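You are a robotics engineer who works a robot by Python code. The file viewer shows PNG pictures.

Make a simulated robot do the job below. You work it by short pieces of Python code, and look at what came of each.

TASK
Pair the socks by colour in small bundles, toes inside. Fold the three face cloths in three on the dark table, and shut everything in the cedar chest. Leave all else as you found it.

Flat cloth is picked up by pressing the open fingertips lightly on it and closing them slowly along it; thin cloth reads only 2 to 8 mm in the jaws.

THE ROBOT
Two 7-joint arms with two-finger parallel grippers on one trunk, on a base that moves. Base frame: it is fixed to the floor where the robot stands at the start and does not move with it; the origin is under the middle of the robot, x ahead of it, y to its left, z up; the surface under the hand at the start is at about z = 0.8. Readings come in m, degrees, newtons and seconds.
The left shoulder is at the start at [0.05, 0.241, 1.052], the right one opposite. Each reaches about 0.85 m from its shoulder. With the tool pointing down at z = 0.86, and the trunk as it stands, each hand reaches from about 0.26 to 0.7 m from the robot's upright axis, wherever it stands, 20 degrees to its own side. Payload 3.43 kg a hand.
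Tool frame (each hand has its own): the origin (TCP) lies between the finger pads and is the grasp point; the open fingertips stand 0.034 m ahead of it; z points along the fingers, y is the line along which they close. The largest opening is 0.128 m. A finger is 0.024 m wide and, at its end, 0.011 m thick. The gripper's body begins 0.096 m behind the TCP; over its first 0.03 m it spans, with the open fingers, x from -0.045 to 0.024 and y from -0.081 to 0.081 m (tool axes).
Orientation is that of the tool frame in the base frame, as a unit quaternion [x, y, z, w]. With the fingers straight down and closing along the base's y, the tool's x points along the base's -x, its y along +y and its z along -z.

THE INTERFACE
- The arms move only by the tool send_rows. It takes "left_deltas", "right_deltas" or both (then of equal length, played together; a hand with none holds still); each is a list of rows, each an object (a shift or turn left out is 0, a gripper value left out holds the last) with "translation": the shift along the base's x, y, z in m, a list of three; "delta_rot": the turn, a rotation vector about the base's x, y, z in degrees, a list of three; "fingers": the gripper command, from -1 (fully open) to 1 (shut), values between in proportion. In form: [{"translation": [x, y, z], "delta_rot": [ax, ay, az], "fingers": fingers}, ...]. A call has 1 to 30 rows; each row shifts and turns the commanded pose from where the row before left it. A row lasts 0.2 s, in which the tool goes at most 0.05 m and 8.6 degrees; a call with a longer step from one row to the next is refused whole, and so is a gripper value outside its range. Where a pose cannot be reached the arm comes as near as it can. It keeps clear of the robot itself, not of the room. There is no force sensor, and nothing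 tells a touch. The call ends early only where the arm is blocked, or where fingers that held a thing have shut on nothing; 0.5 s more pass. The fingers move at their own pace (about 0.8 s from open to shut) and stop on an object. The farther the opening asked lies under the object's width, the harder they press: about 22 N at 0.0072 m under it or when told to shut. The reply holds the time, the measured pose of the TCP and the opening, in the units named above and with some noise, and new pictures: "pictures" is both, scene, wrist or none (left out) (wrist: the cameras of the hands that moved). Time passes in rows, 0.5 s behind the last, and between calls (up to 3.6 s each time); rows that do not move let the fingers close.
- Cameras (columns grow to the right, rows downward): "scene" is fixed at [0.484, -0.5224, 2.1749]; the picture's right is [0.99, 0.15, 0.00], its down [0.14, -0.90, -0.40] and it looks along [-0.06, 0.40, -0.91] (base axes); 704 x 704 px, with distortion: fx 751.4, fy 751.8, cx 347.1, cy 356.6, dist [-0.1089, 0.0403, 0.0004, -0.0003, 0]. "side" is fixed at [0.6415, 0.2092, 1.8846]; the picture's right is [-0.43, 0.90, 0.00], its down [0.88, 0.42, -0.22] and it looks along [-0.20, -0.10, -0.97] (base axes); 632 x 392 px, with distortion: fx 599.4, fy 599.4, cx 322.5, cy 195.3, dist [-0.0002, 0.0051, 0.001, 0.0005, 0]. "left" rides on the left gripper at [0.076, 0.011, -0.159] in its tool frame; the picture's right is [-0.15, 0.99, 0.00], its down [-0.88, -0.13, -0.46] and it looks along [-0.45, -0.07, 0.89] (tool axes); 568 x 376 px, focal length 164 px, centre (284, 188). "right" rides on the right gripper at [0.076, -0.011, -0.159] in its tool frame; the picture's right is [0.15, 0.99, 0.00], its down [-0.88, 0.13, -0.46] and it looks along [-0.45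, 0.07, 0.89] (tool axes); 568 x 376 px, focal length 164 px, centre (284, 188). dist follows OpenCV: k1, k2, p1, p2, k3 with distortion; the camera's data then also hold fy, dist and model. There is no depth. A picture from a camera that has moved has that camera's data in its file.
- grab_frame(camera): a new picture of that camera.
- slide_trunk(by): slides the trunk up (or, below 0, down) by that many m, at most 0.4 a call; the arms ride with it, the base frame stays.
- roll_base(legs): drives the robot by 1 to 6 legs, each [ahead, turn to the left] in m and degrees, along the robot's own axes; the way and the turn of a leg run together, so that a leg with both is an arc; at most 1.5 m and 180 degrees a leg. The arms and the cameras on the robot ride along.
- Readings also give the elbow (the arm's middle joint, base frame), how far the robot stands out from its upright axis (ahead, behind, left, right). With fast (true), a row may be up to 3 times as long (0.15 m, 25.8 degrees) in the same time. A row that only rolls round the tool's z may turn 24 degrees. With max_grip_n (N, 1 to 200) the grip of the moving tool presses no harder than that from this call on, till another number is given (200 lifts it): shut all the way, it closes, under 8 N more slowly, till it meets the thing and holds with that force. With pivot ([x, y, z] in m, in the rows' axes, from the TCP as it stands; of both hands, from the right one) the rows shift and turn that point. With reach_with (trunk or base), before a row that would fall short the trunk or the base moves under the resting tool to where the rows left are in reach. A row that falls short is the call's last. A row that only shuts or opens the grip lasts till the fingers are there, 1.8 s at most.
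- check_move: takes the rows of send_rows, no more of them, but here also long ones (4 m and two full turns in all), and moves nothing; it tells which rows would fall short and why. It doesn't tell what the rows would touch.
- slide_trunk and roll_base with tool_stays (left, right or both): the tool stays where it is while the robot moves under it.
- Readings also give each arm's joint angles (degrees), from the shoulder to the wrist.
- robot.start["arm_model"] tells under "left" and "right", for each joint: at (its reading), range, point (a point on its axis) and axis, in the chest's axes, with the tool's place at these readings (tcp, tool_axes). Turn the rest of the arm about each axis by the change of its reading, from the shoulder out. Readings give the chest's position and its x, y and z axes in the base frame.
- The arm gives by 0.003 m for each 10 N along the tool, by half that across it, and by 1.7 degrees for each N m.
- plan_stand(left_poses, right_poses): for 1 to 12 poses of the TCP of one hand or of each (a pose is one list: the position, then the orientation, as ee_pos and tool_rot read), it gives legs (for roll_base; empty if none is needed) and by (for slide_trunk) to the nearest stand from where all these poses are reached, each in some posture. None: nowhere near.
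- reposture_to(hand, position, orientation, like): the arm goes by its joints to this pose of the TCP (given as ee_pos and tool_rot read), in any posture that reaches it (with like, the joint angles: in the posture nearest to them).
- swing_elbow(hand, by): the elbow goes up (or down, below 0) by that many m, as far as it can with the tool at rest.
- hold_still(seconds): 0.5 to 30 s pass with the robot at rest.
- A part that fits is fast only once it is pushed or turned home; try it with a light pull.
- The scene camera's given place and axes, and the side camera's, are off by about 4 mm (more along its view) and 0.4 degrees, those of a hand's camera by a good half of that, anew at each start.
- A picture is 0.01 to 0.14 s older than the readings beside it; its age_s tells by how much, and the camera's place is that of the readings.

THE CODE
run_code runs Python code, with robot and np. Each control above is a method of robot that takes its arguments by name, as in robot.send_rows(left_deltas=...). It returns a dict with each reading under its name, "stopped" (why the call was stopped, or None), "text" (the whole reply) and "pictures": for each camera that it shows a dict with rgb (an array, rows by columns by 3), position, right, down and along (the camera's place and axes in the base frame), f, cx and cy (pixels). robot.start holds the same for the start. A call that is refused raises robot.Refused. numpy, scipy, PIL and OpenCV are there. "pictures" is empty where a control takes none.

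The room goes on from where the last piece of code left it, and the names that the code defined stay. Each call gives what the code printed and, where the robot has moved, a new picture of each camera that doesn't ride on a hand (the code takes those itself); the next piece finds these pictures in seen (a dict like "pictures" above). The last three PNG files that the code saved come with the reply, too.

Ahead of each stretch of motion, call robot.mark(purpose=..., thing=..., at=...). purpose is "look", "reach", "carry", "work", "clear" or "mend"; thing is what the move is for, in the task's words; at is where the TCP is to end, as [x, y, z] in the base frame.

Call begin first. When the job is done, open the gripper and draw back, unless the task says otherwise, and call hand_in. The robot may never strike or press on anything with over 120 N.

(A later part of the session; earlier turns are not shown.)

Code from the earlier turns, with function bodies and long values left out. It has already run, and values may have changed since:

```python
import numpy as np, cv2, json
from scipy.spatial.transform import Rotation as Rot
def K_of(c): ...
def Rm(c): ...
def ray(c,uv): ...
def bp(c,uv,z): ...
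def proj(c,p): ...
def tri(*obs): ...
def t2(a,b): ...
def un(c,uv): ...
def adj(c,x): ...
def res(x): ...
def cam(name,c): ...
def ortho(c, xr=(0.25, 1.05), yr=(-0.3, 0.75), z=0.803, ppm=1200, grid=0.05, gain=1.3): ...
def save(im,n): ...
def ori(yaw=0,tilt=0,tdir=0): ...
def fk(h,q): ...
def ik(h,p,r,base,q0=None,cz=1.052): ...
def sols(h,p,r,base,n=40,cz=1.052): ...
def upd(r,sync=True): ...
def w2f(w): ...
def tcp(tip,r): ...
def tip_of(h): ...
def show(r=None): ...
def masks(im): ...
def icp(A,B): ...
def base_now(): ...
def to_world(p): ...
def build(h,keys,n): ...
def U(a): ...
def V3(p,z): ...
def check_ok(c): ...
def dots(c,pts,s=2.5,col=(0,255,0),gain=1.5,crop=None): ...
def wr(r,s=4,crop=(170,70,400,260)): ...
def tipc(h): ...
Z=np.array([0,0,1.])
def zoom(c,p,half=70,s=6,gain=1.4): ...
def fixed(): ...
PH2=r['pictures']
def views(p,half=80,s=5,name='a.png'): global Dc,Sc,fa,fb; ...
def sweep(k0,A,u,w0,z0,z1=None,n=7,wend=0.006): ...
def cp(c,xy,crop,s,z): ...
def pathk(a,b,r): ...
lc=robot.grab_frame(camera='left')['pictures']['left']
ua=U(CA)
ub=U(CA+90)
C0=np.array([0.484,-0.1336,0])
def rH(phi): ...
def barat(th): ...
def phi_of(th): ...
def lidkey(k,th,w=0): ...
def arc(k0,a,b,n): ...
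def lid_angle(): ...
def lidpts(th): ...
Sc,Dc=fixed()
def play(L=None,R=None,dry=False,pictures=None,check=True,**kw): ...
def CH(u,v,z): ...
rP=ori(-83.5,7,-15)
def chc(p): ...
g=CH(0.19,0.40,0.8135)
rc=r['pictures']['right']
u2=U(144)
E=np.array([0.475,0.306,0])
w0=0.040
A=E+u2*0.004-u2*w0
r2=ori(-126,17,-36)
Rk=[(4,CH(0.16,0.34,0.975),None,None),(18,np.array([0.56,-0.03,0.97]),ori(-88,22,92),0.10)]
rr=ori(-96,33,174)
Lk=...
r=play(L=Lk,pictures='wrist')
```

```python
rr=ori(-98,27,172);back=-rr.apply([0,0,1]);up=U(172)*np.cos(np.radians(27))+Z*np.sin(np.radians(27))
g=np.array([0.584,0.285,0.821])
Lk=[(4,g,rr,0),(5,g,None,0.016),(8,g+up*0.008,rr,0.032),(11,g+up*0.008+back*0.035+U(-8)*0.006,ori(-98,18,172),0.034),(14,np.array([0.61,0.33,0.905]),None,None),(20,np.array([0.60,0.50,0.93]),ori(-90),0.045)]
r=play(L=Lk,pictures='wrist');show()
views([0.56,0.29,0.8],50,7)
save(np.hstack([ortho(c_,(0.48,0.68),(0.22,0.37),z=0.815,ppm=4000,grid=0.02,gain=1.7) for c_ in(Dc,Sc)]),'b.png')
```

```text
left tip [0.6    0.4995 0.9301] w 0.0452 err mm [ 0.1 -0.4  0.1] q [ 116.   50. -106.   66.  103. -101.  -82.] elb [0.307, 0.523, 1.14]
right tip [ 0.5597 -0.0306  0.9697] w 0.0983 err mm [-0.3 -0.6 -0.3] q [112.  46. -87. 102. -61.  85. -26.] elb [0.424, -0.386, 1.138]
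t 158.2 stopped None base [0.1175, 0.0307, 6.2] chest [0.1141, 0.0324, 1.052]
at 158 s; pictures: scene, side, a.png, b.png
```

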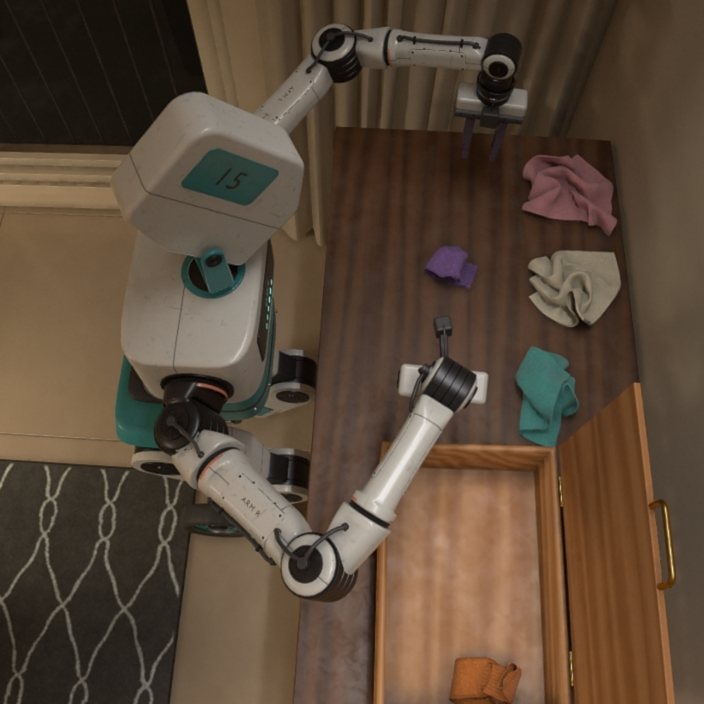

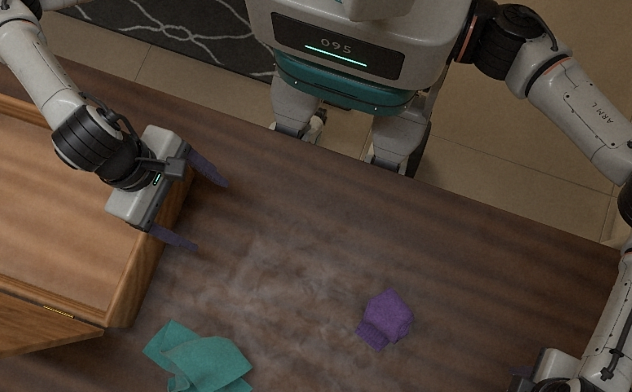

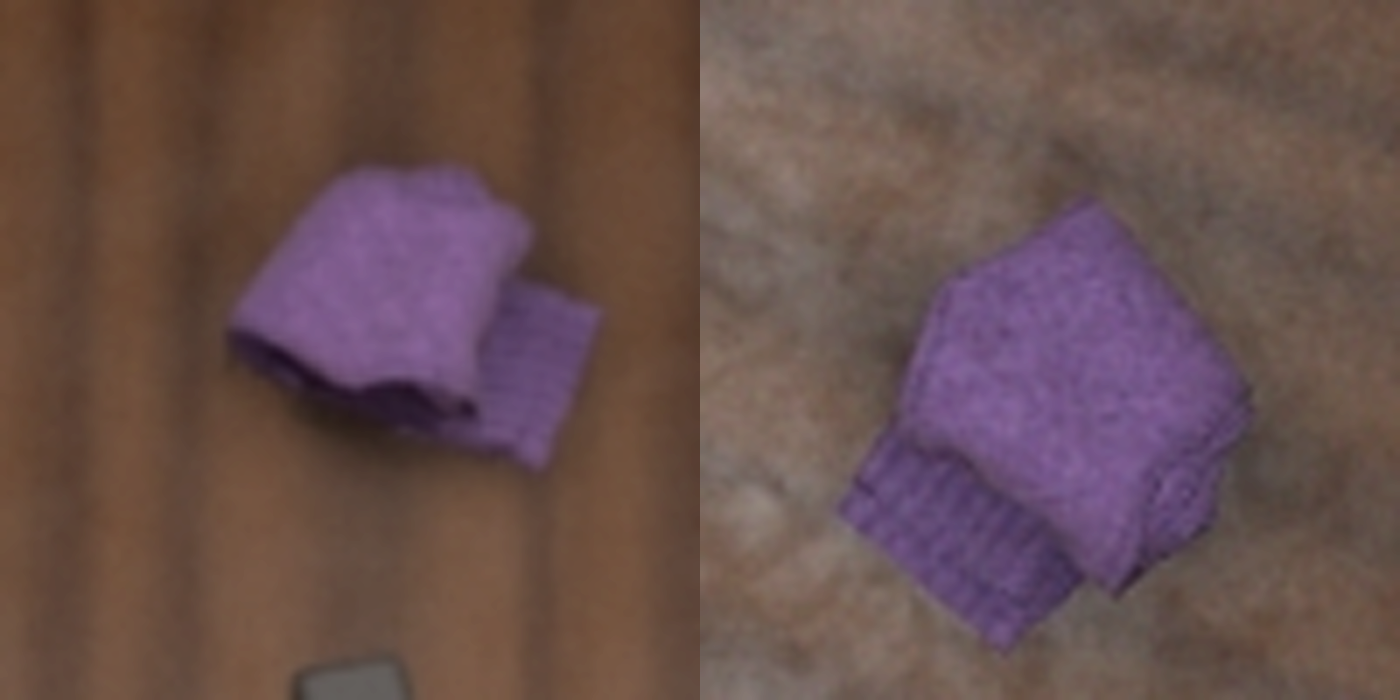

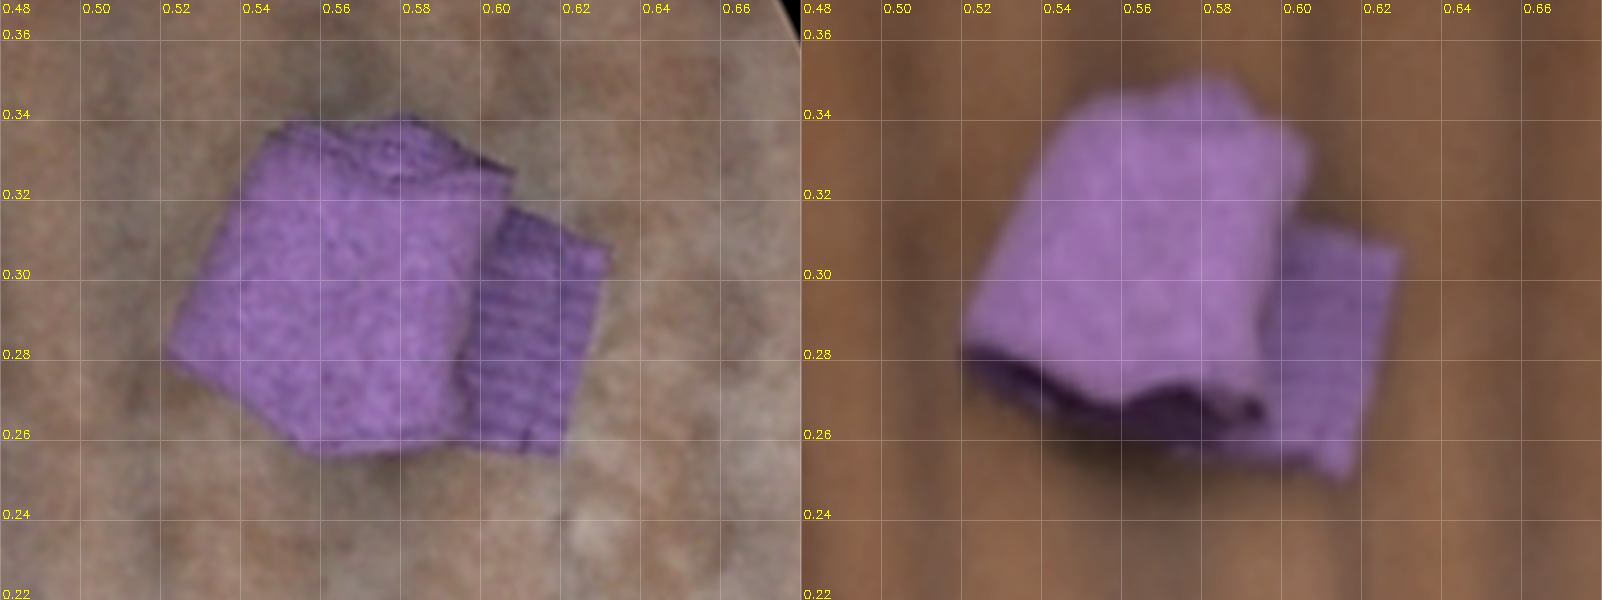

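```python
pb=np.array([0.577,0.296,0])+U(74)*0.008;rQ=ori(-106,29,74)
robot.mark(purpose='reach',thing='purple sock bundle',at=tcp(V3(pb,0.806),rQ).tolist())
Rk=[(8,V3(pb-U(74)*0.05,0.885),rQ,0.118),(11,V3(pb-U(74)*0.012,0.84),None,None),(14,V3(pb,0.8056),None,0.118),(15,None,None,0.108),(22,None,None,0.03),(23,None,None,0.0),(26,None,None,0.0)]
r=play(R=Rk,pictures='wrist',max_grip_n=8);show()
save(dots(r['pictures']['right'],None,s=5,crop=(170,70,400,230),gain=1.8),'b.png')
views([0.56,0.29,0.8],50,7)
```

```text
left tip [0.5998 0.4993 0.93  ] w 0.0452 err mm [-0.1 -0.7 -0. ] q [ 116.   50. -106.   66.  103. -101.  -82.] elb [0.307, 0.523, 1.14]
right tip [0.579  0.3027 0.8063] w 0.0204 err mm [-0.3 -1.   0.7] q [  97.   -7. -101.   72.  -85.   52.   11.] elb [0.485, -0.115, 1.086]
t 174.7 stopped None base [0.1175, 0.0307, 6.2] chest [0.114, 0.0323, 1.0526]
at 175 s; pictures: scene, side, b.png, a.png
```

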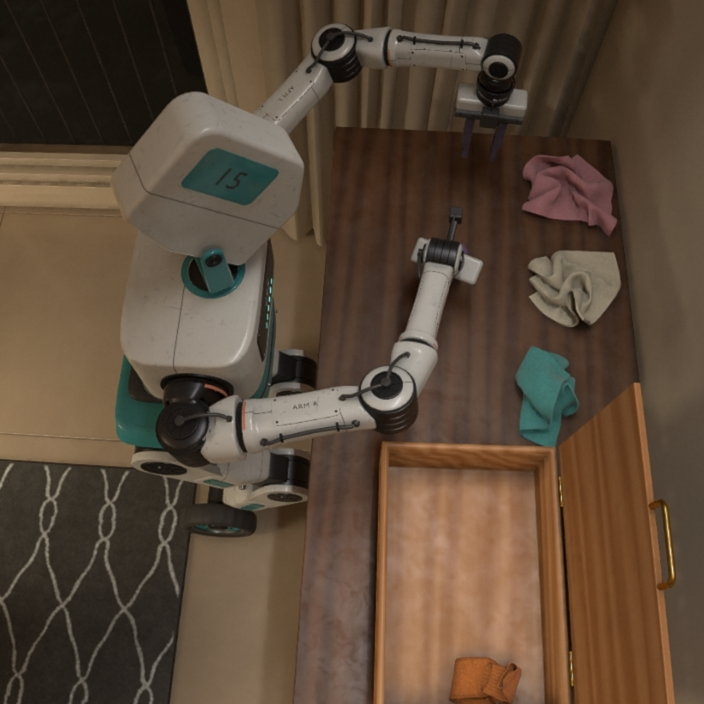

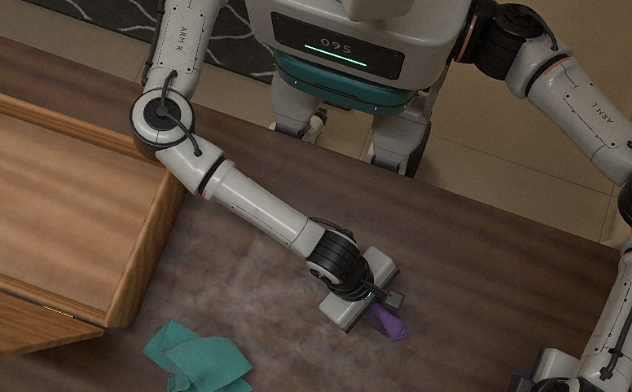

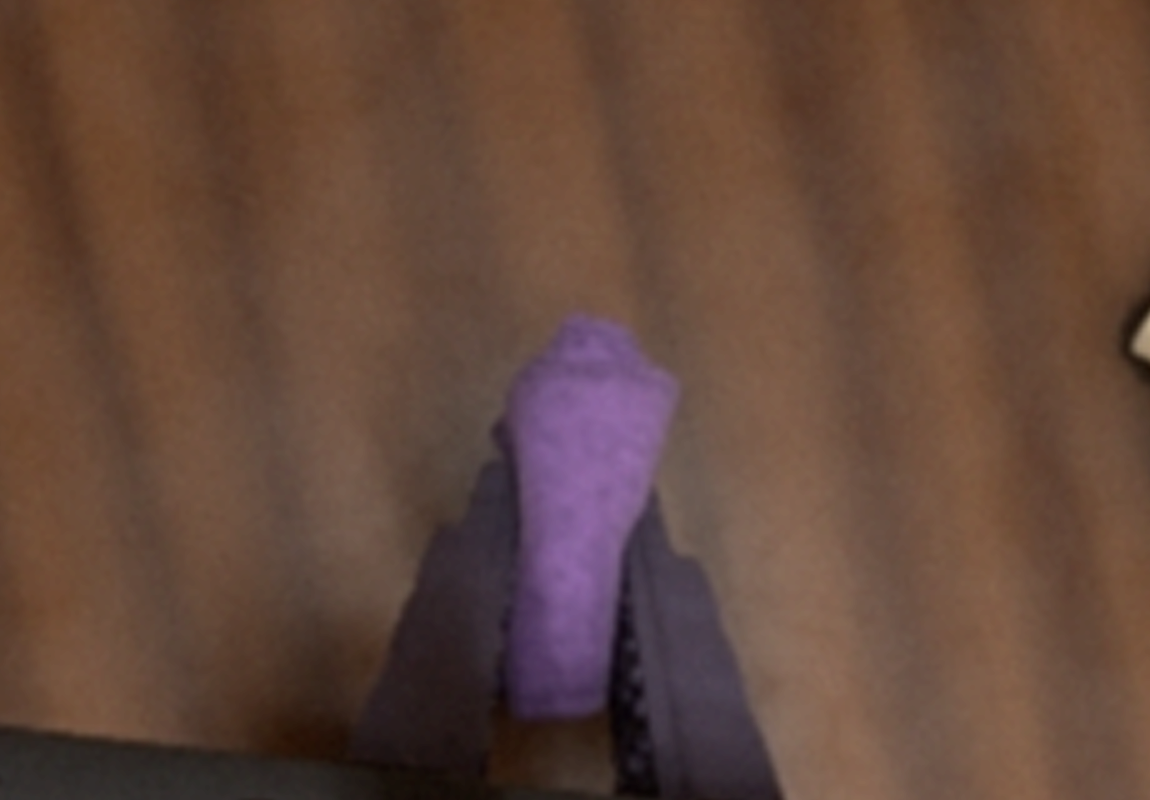

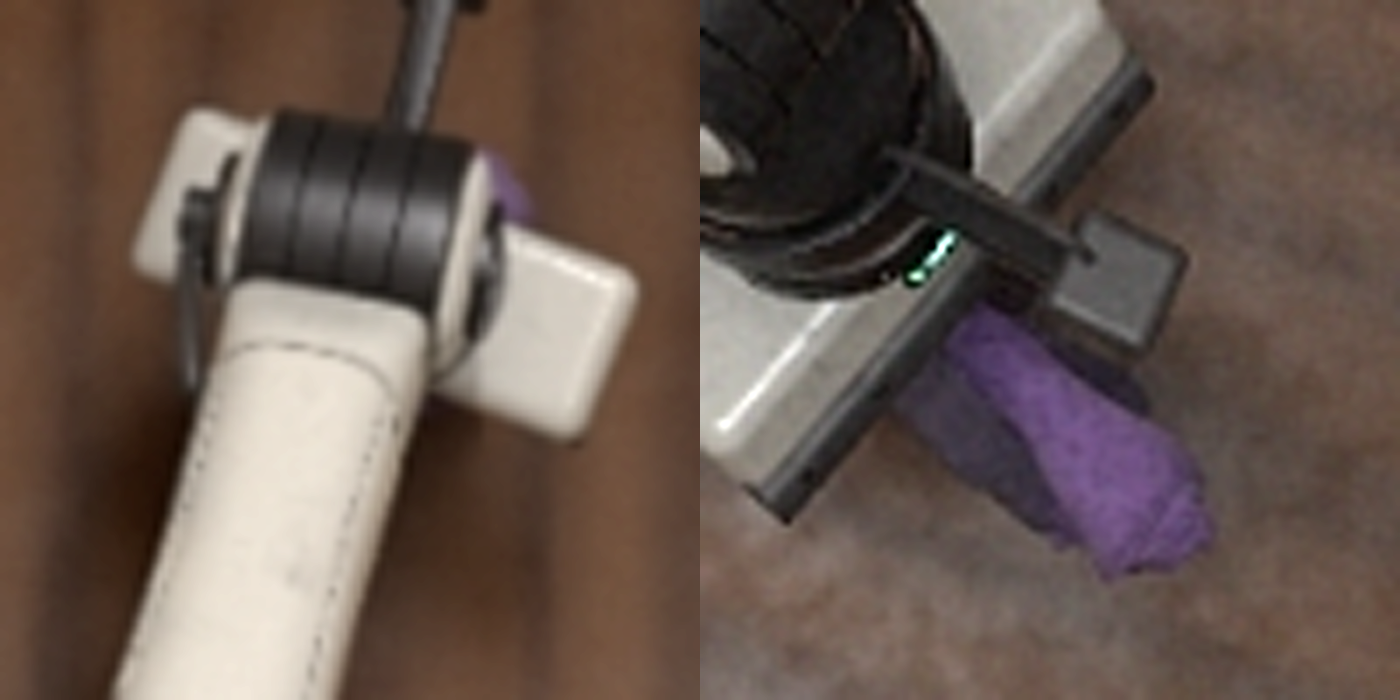

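```python
rP=Rot.from_rotvec(ub*np.radians(10))*ori(-83.5,12,96.5)
print(rP.apply([0,0,1]))
robot.mark(purpose='carry',thing='purple sock bundle',at=CH(0.07,0.385,0.853).tolist())
Rk=[(4,np.array([0.572,0.25,0.885]),None,0),(12,CH(0.085,-0.03,0.985),None,0),(19,CH(0.075,0.31,0.96),rP,0),(23,CH(0.064,0.372,0.875),None,0),(27,CH(0.062,0.376,0.820),rP,0)]
r=play(R=Rk,pictures='wrist');show()
save(dots(r['pictures']['right'],None,s=4,crop=(130,30,440,230)),'b.png')
```

```text
[-0.1923  0.1873 -0.9633]
left tip [0.5997 0.4994 0.9301] w 0.0452 err mm [-0.2 -0.6  0.1] q [ 116.   50. -106.   66.  103. -101.  -82.] elb [0.307, 0.523, 1.14]
right tip [ 0.5886 -0.501   0.8201] w 0.019 err mm [ 0.2 -0.9  0.1] q [ 110.   66. -119.   50.  -69.  100. -108.] elb [0.351, -0.464, 1.091]
t 181.3 stopped None base [0.1175, 0.0307, 6.2] chest [0.1139, 0.0324, 1.0524]
at 181 s; pictures: scene, side, b.png
```

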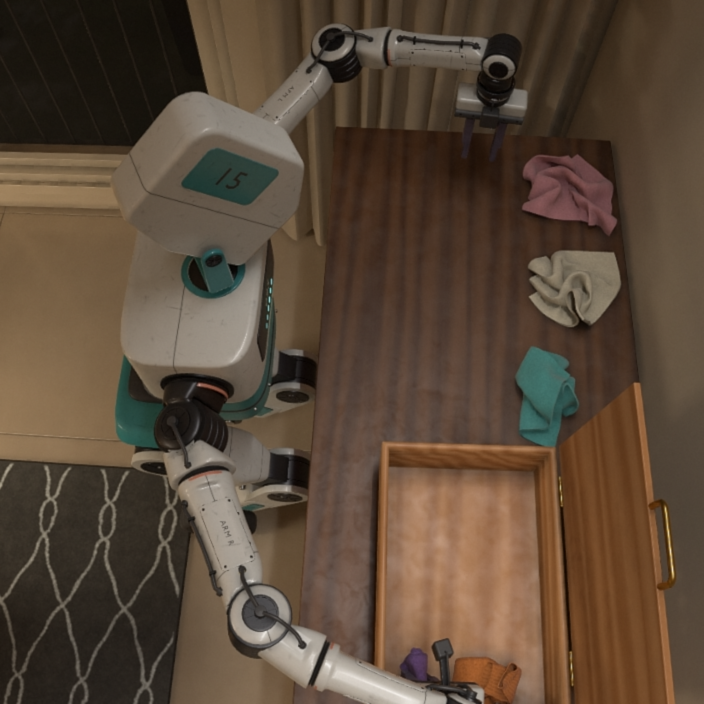

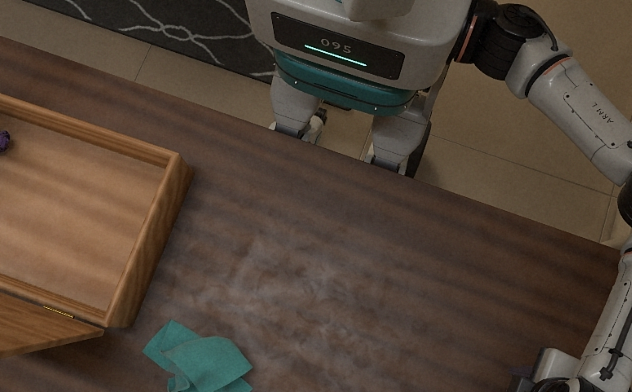

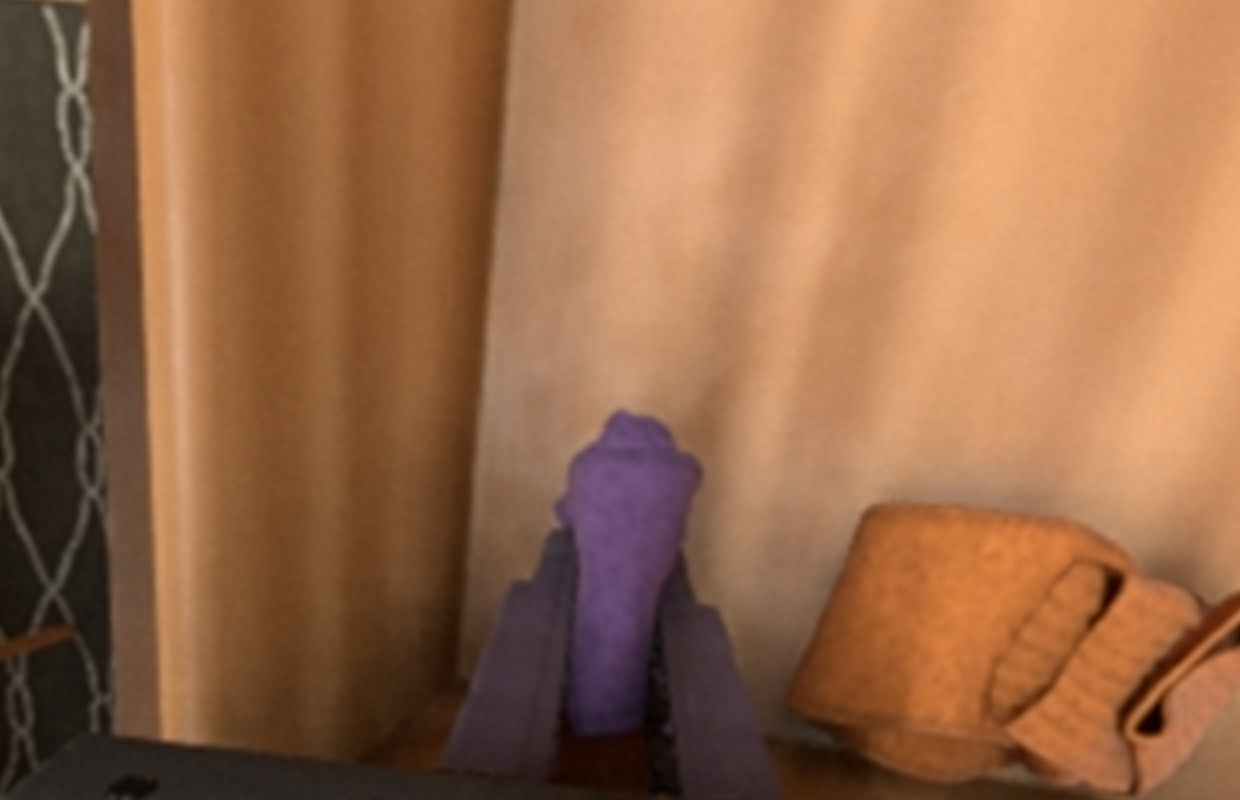

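```python
robot.mark(purpose='clear',thing='purple sock bundle',at=CH(0.1,0.33,1.0).tolist())
Rk=[(1,CH(0.060,0.378,0.818),None,0.0),(2,CH(0.060,0.378,0.8178),None,0.024),(7,CH(0.078,0.378,0.8205),None,0.066),(8,CH(0.079,0.378,0.824),rP,0.068),(13,CH(0.09,0.382,0.90),ori(-83.5,4,96.5),0.07)]
r=play(R=Rk,pictures='wrist',max_grip_n=200);show()
rc=r['pictures']['right']
save(dots(rc,None,s=5,crop=(190,90,440,240)),'b.png')
save(ortho(rc,(0.50,0.82),(-0.58,-0.42),z=0.825,ppm=4000,grid=0.02),'c.png')
```

```text
left tip [0.6002 0.4994 0.9298] w 0.0452 err mm [ 0.3 -0.6 -0.2] q [ 116.   50. -106.   66.  103. -101.  -82.] elb [0.308, 0.523, 1.14]
right tip [ 0.6168 -0.5036  0.8997] w 0.0697 err mm [ 0.2 -0.7 -0.3] q [ 126.   69. -120.   60.  -77.  100. -102.] elb [0.327, -0.472, 1.118]
t 184.8 stopped None base [0.1175, 0.0307, 6.2] chest [0.1141, 0.0324, 1.0516]
at 185 s; pictures: scene, side, b.png, c.png
```

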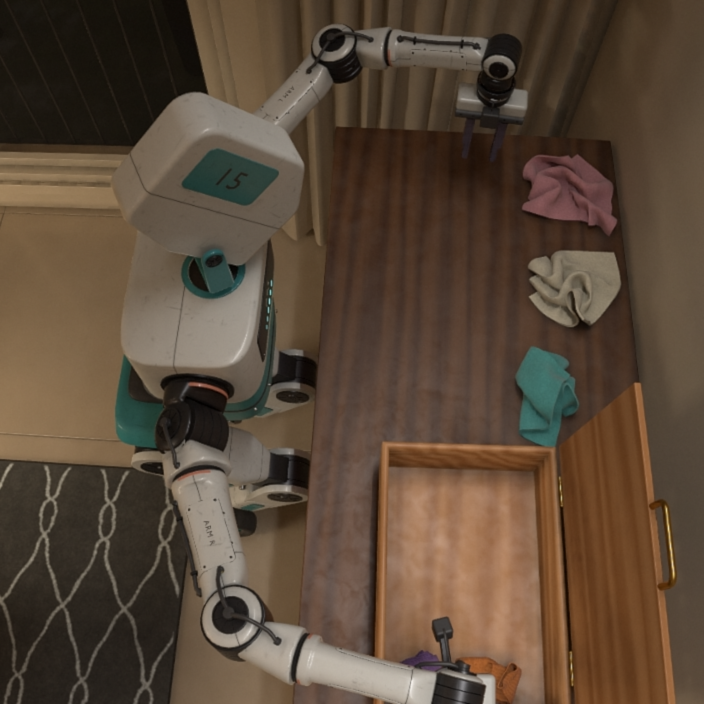

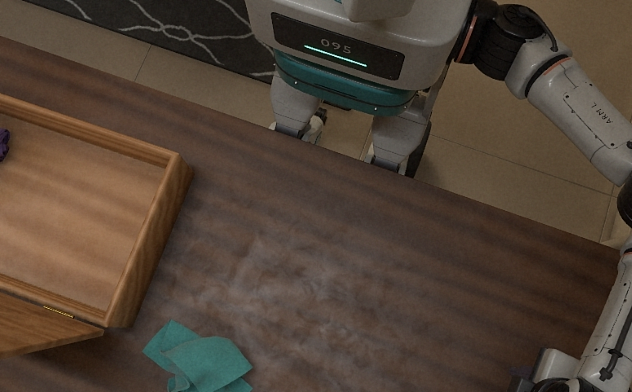

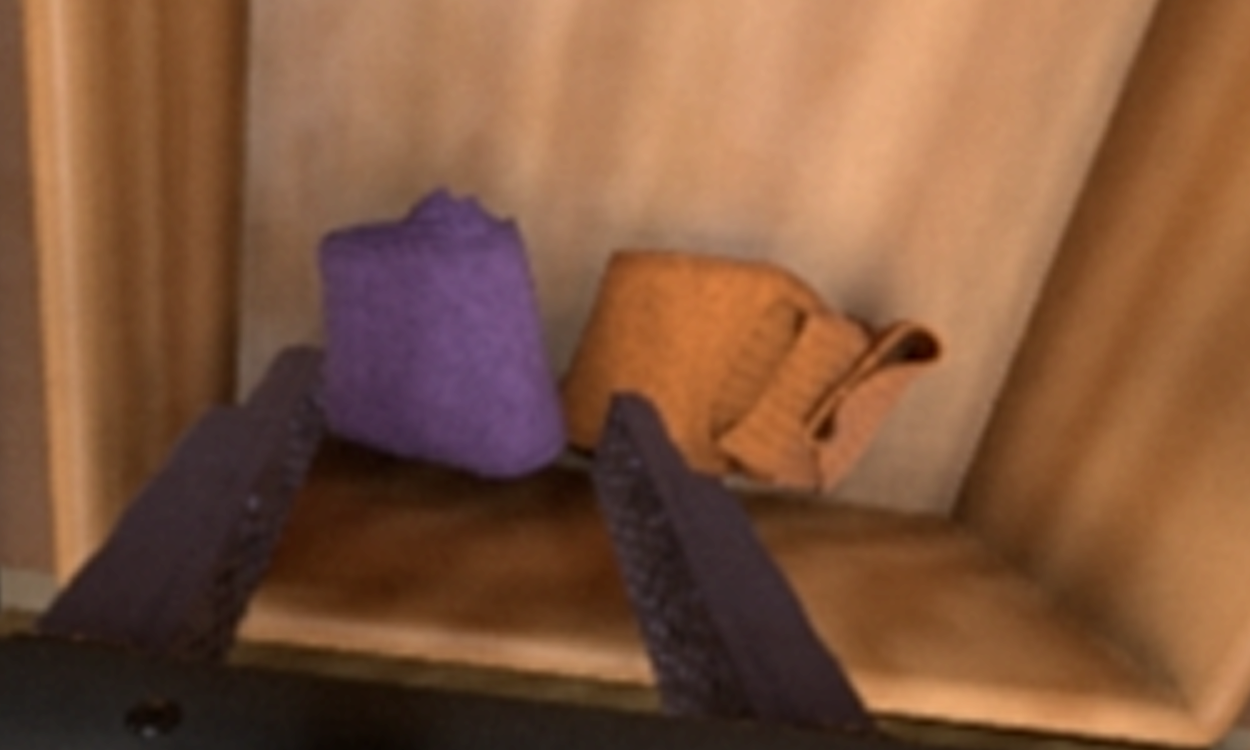

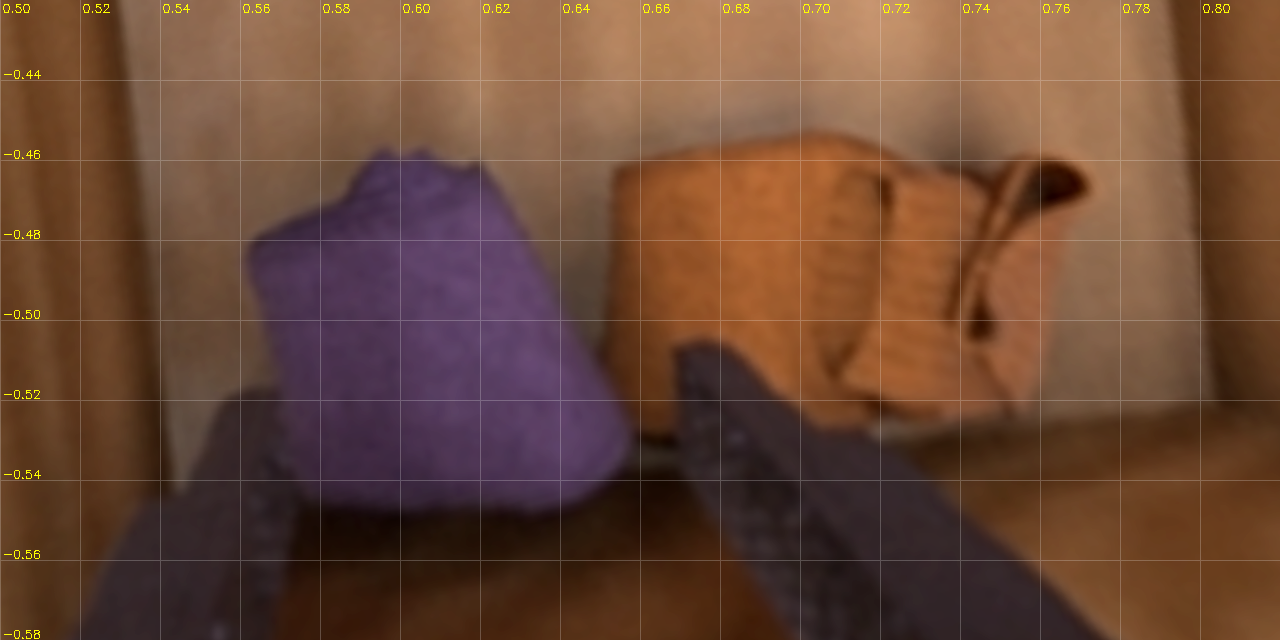

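```python
Sc,Dc=fixed();lc2=robot.grab_frame(camera='left')['pictures']['left']
pB=[0.80,0.30,0.81]
Z1=[zoom(c_,pB,h_,s_,g_) for c_,h_,s_,g_ in((Sc,65,6,1.3),(PH2['right'],65,6,1.3),(lc,78,5,1.3),(lc2,65,6,1.3))]
save(np.vstack([np.hstack([Z1[0][0],Z1[1][0]]),np.hstack([Z1[2][0],Z1[3][0]])]),'a.png')
save(dots(lc2,None,s=2.5),'b.png')
```

```text
at 185 s; pictures: a.png, b.png
```

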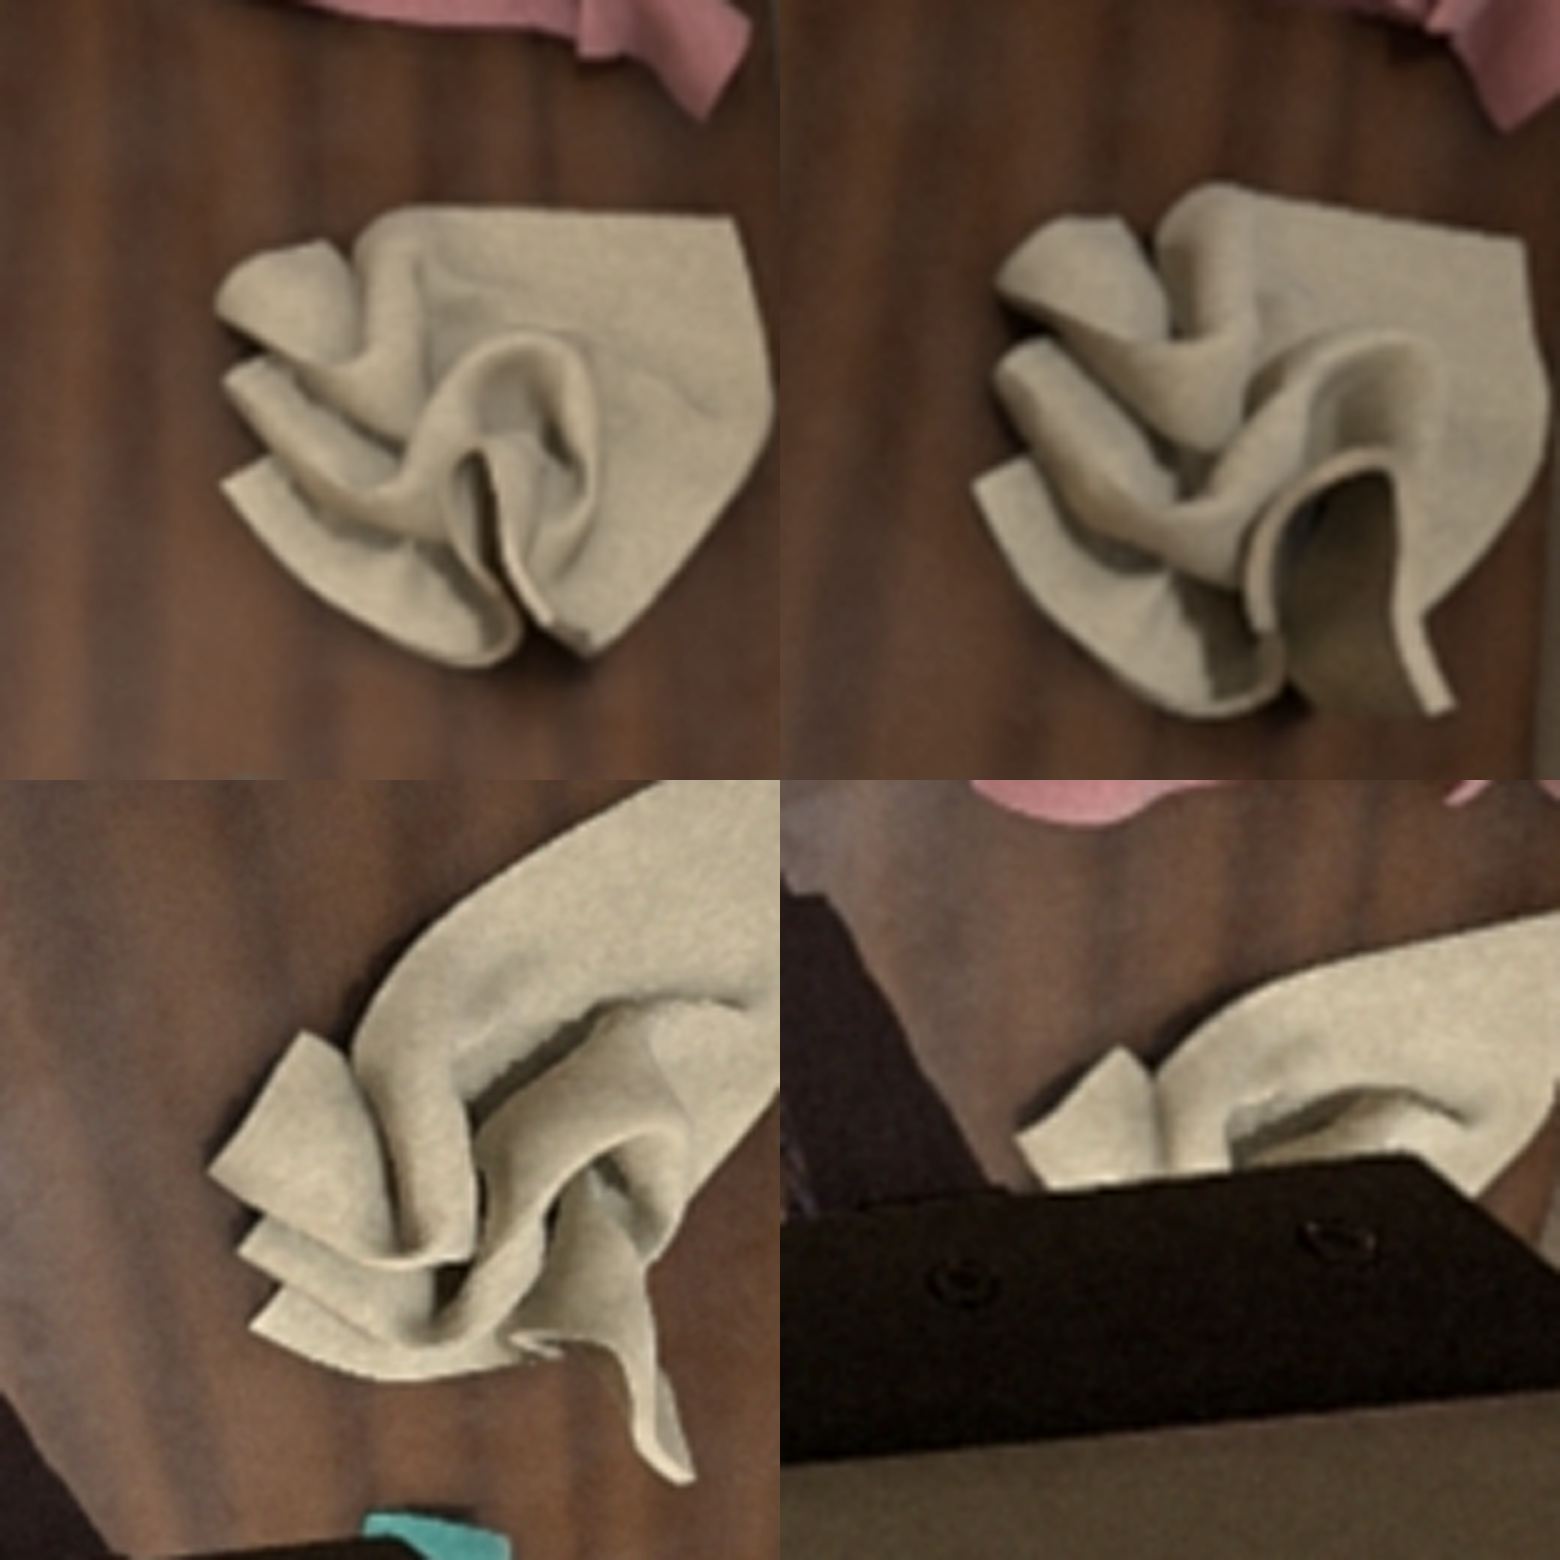

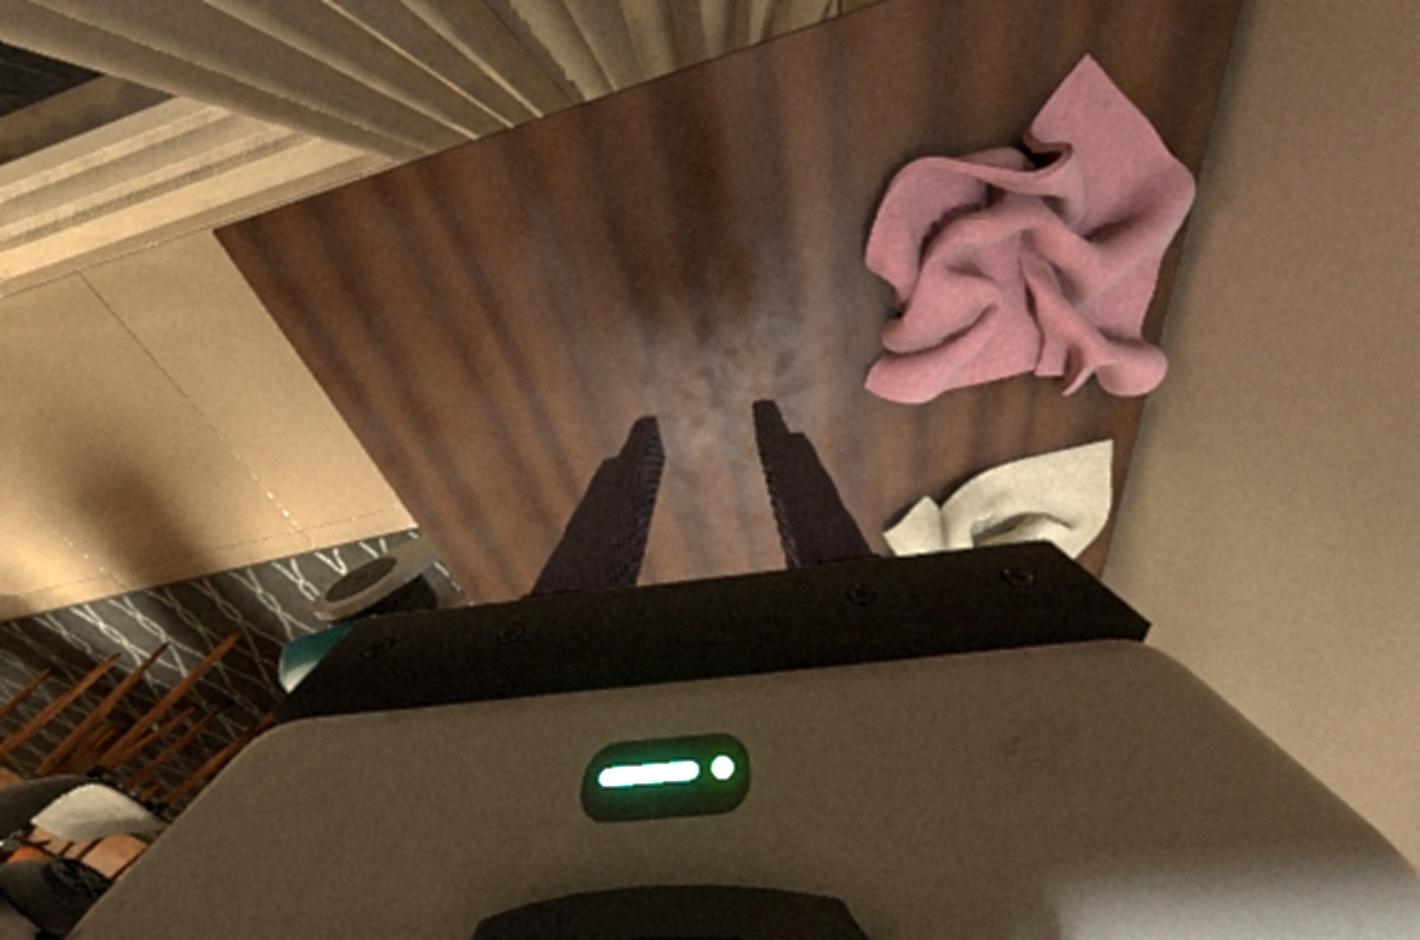

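```python
cs_=[Sc,PH2['right'],lc,lc2];offs=[(0,0),(780,0),(0,780),(780,780)]
def T4(*uvs):
    return tri(*[(cs_[i],Z1[i][1](uv[0]-offs[i][0],uv[1]-offs[i][1])) for i,uv in enumerate(uvs) if uv])
print('Ba',T4((220,485),(973,483),(248,1330)))
print('Bb',T4((323,240),(1117,216),(302,1030),(1122,1044)))
print('ridge by Bb',T4((216,305),(995,282),(207,1172),(1013,1138)))
print('ridge by Ba',T4((222,378),(995,368),(237,1253)))
print('Ba edge into pleat',T4((270,456),(1028,455),(282,1290)))
print('Ba right edge',T4((300,580),(1040,607),(340,1372)))
print('Bd',T4((575,640),(1455,708),(695,1478)))
print('Bc',tri((Sc,Z1[0][1](733,216)),(PH2['right'],Z1[1][1](1523-780,240)),(lc2,un('left',(1112,439)))))
save(np.hstack([ortho(c_,(0.70,0.96),(0.17,0.43),z=0.805,ppm=3000,grid=0.02) for c_ in(Sc,PH2['right'])]),'a.png')
```

```text
Ba (array([0.7419, 0.2567, 0.8055]), [0.0004, 0.0019, 0.0024])
Bb (array([0.7748, 0.3626, 0.8043]), [0.0015, 0.0023, 0.002, 0.0018])
ridge by Bb (array([0.7365, 0.327 , 0.8063]), [0.0009, 0.0028, 0.0022, 0.0013])
ridge by Ba (array([0.7395, 0.2947, 0.8106]), [0.0014, 0.0027, 0.0027])
Ba edge into pleat (array([0.7573, 0.2698, 0.8069]), [0.0006, 0.0016, 0.001])
Ba right edge (array([0.7722, 0.2227, 0.8063]), [0.0018, 0.0026, 0.0037])
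Bd (array([0.846 , 0.1825, 0.872 ]), [0.003, 0.0042, 0.0021])
Bc (array([0.9211, 0.3959, 0.8047]), [0.0006, 0.0017, 0.0022])
at 185 s; pictures: a.png
```

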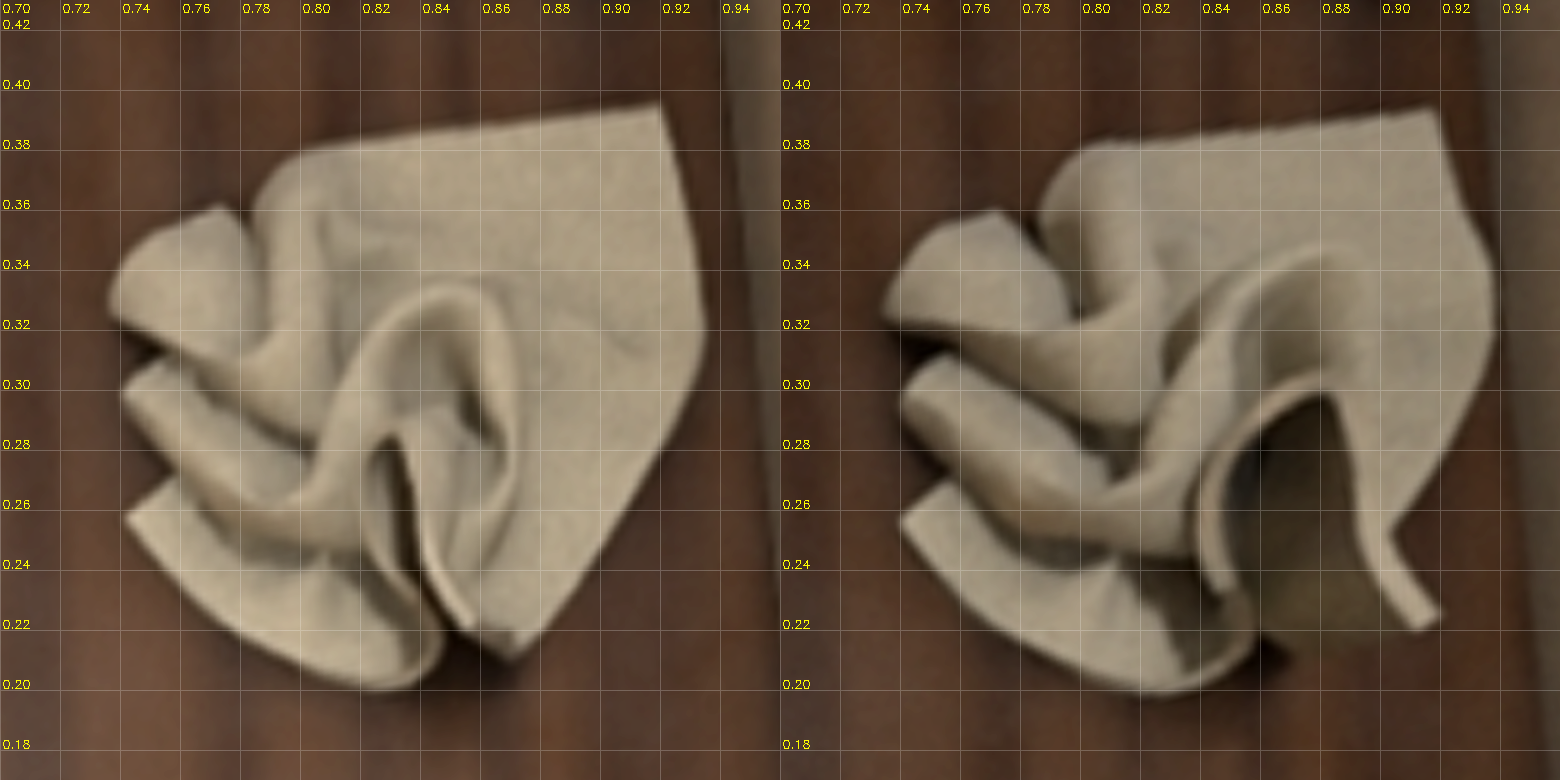

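```python
def lean(r,ang,tdir):
    a=np.radians(tdir);return Rot.from_rotvec(np.array([np.sin(a),-np.cos(a),0])*np.radians(ang))*r
Ba=np.array([0.7419,0.2567,0]);Bb=np.array([0.7748,0.3626,0])
w0=0.036
rLb=lean(ori(-20,16,-20),4,250);ALb=Bb+U(250)*0.033+U(160)*0.001
rRa=lean(ori(-134,38,46),4,-44);ARa=Ba+U(-44)*0.033+U(46)*0.017
robot.mark(purpose='reach',thing='beige face cloth, near corners',at=tcp(V3(ALb,0.803),rLb).tolist())
Lk=[(6,tipc('left'),None,None),(15,V3(ALb+U(70)*w0/2-U(-20)*0.025,0.87),None,w0),(20,V3(ALb+U(70)*w0/2-U(-20)*0.004,0.835),rLb,w0)]
Rk=[(4,CH(0.09,0.33,0.975),None,None),(14,np.array([0.62,0.02,0.975]),None,w0),(20,V3(ARa-U(-44)*w0/2-U(46)*0.11,0.89),rRa,w0)]
r=play(L=Lk,R=Rk,pictures='wrist');show()
def tipdots(h,tip,rot,w):
    y=rot.apply([0,1,0]);x=rot.apply([1,0,0]);return [np.array(tip)+y*s1*(w/2+t_)+x*s2*0.011 for s1 in(-1,1) for t_ in(0,0.011) for s2 in(-1,1)]
pts=tipdots('left',V3(ALb+U(70)*w0/2,0.803),rLb,w0)+tipdots('right',V3(ARa-U(-44)*w0/2,0.807),rRa,w0)
save(dots(r['pictures']['left'],pts,s=5,crop=(150,70,420,240)),'a.png');save(dots(r['pictures']['right'],pts,s=5,crop=(150,50,420,240)),'b.png')
```

```text
left tip [0.7658 0.3492 0.8342] w 0.0364 err mm [ 1.  -0.9 -0.8] q [ 100.   28. -106.   46.  111.  -73.  -10.] elb [0.404, 0.432, 1.097]
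right tip [0.6878 0.1786 0.8896] w 0.035 err mm [-0.2 -0.8 -0.3] q [ 119.    8. -118.   89.  -89.   41.   44.] elb [0.465, -0.2, 1.195]
t 189.7 stopped None base [0.1175, 0.0307, 6.2] chest [0.1142, 0.0323, 1.0523]
at 190 s; pictures: scene, side, a.png, b.png
```

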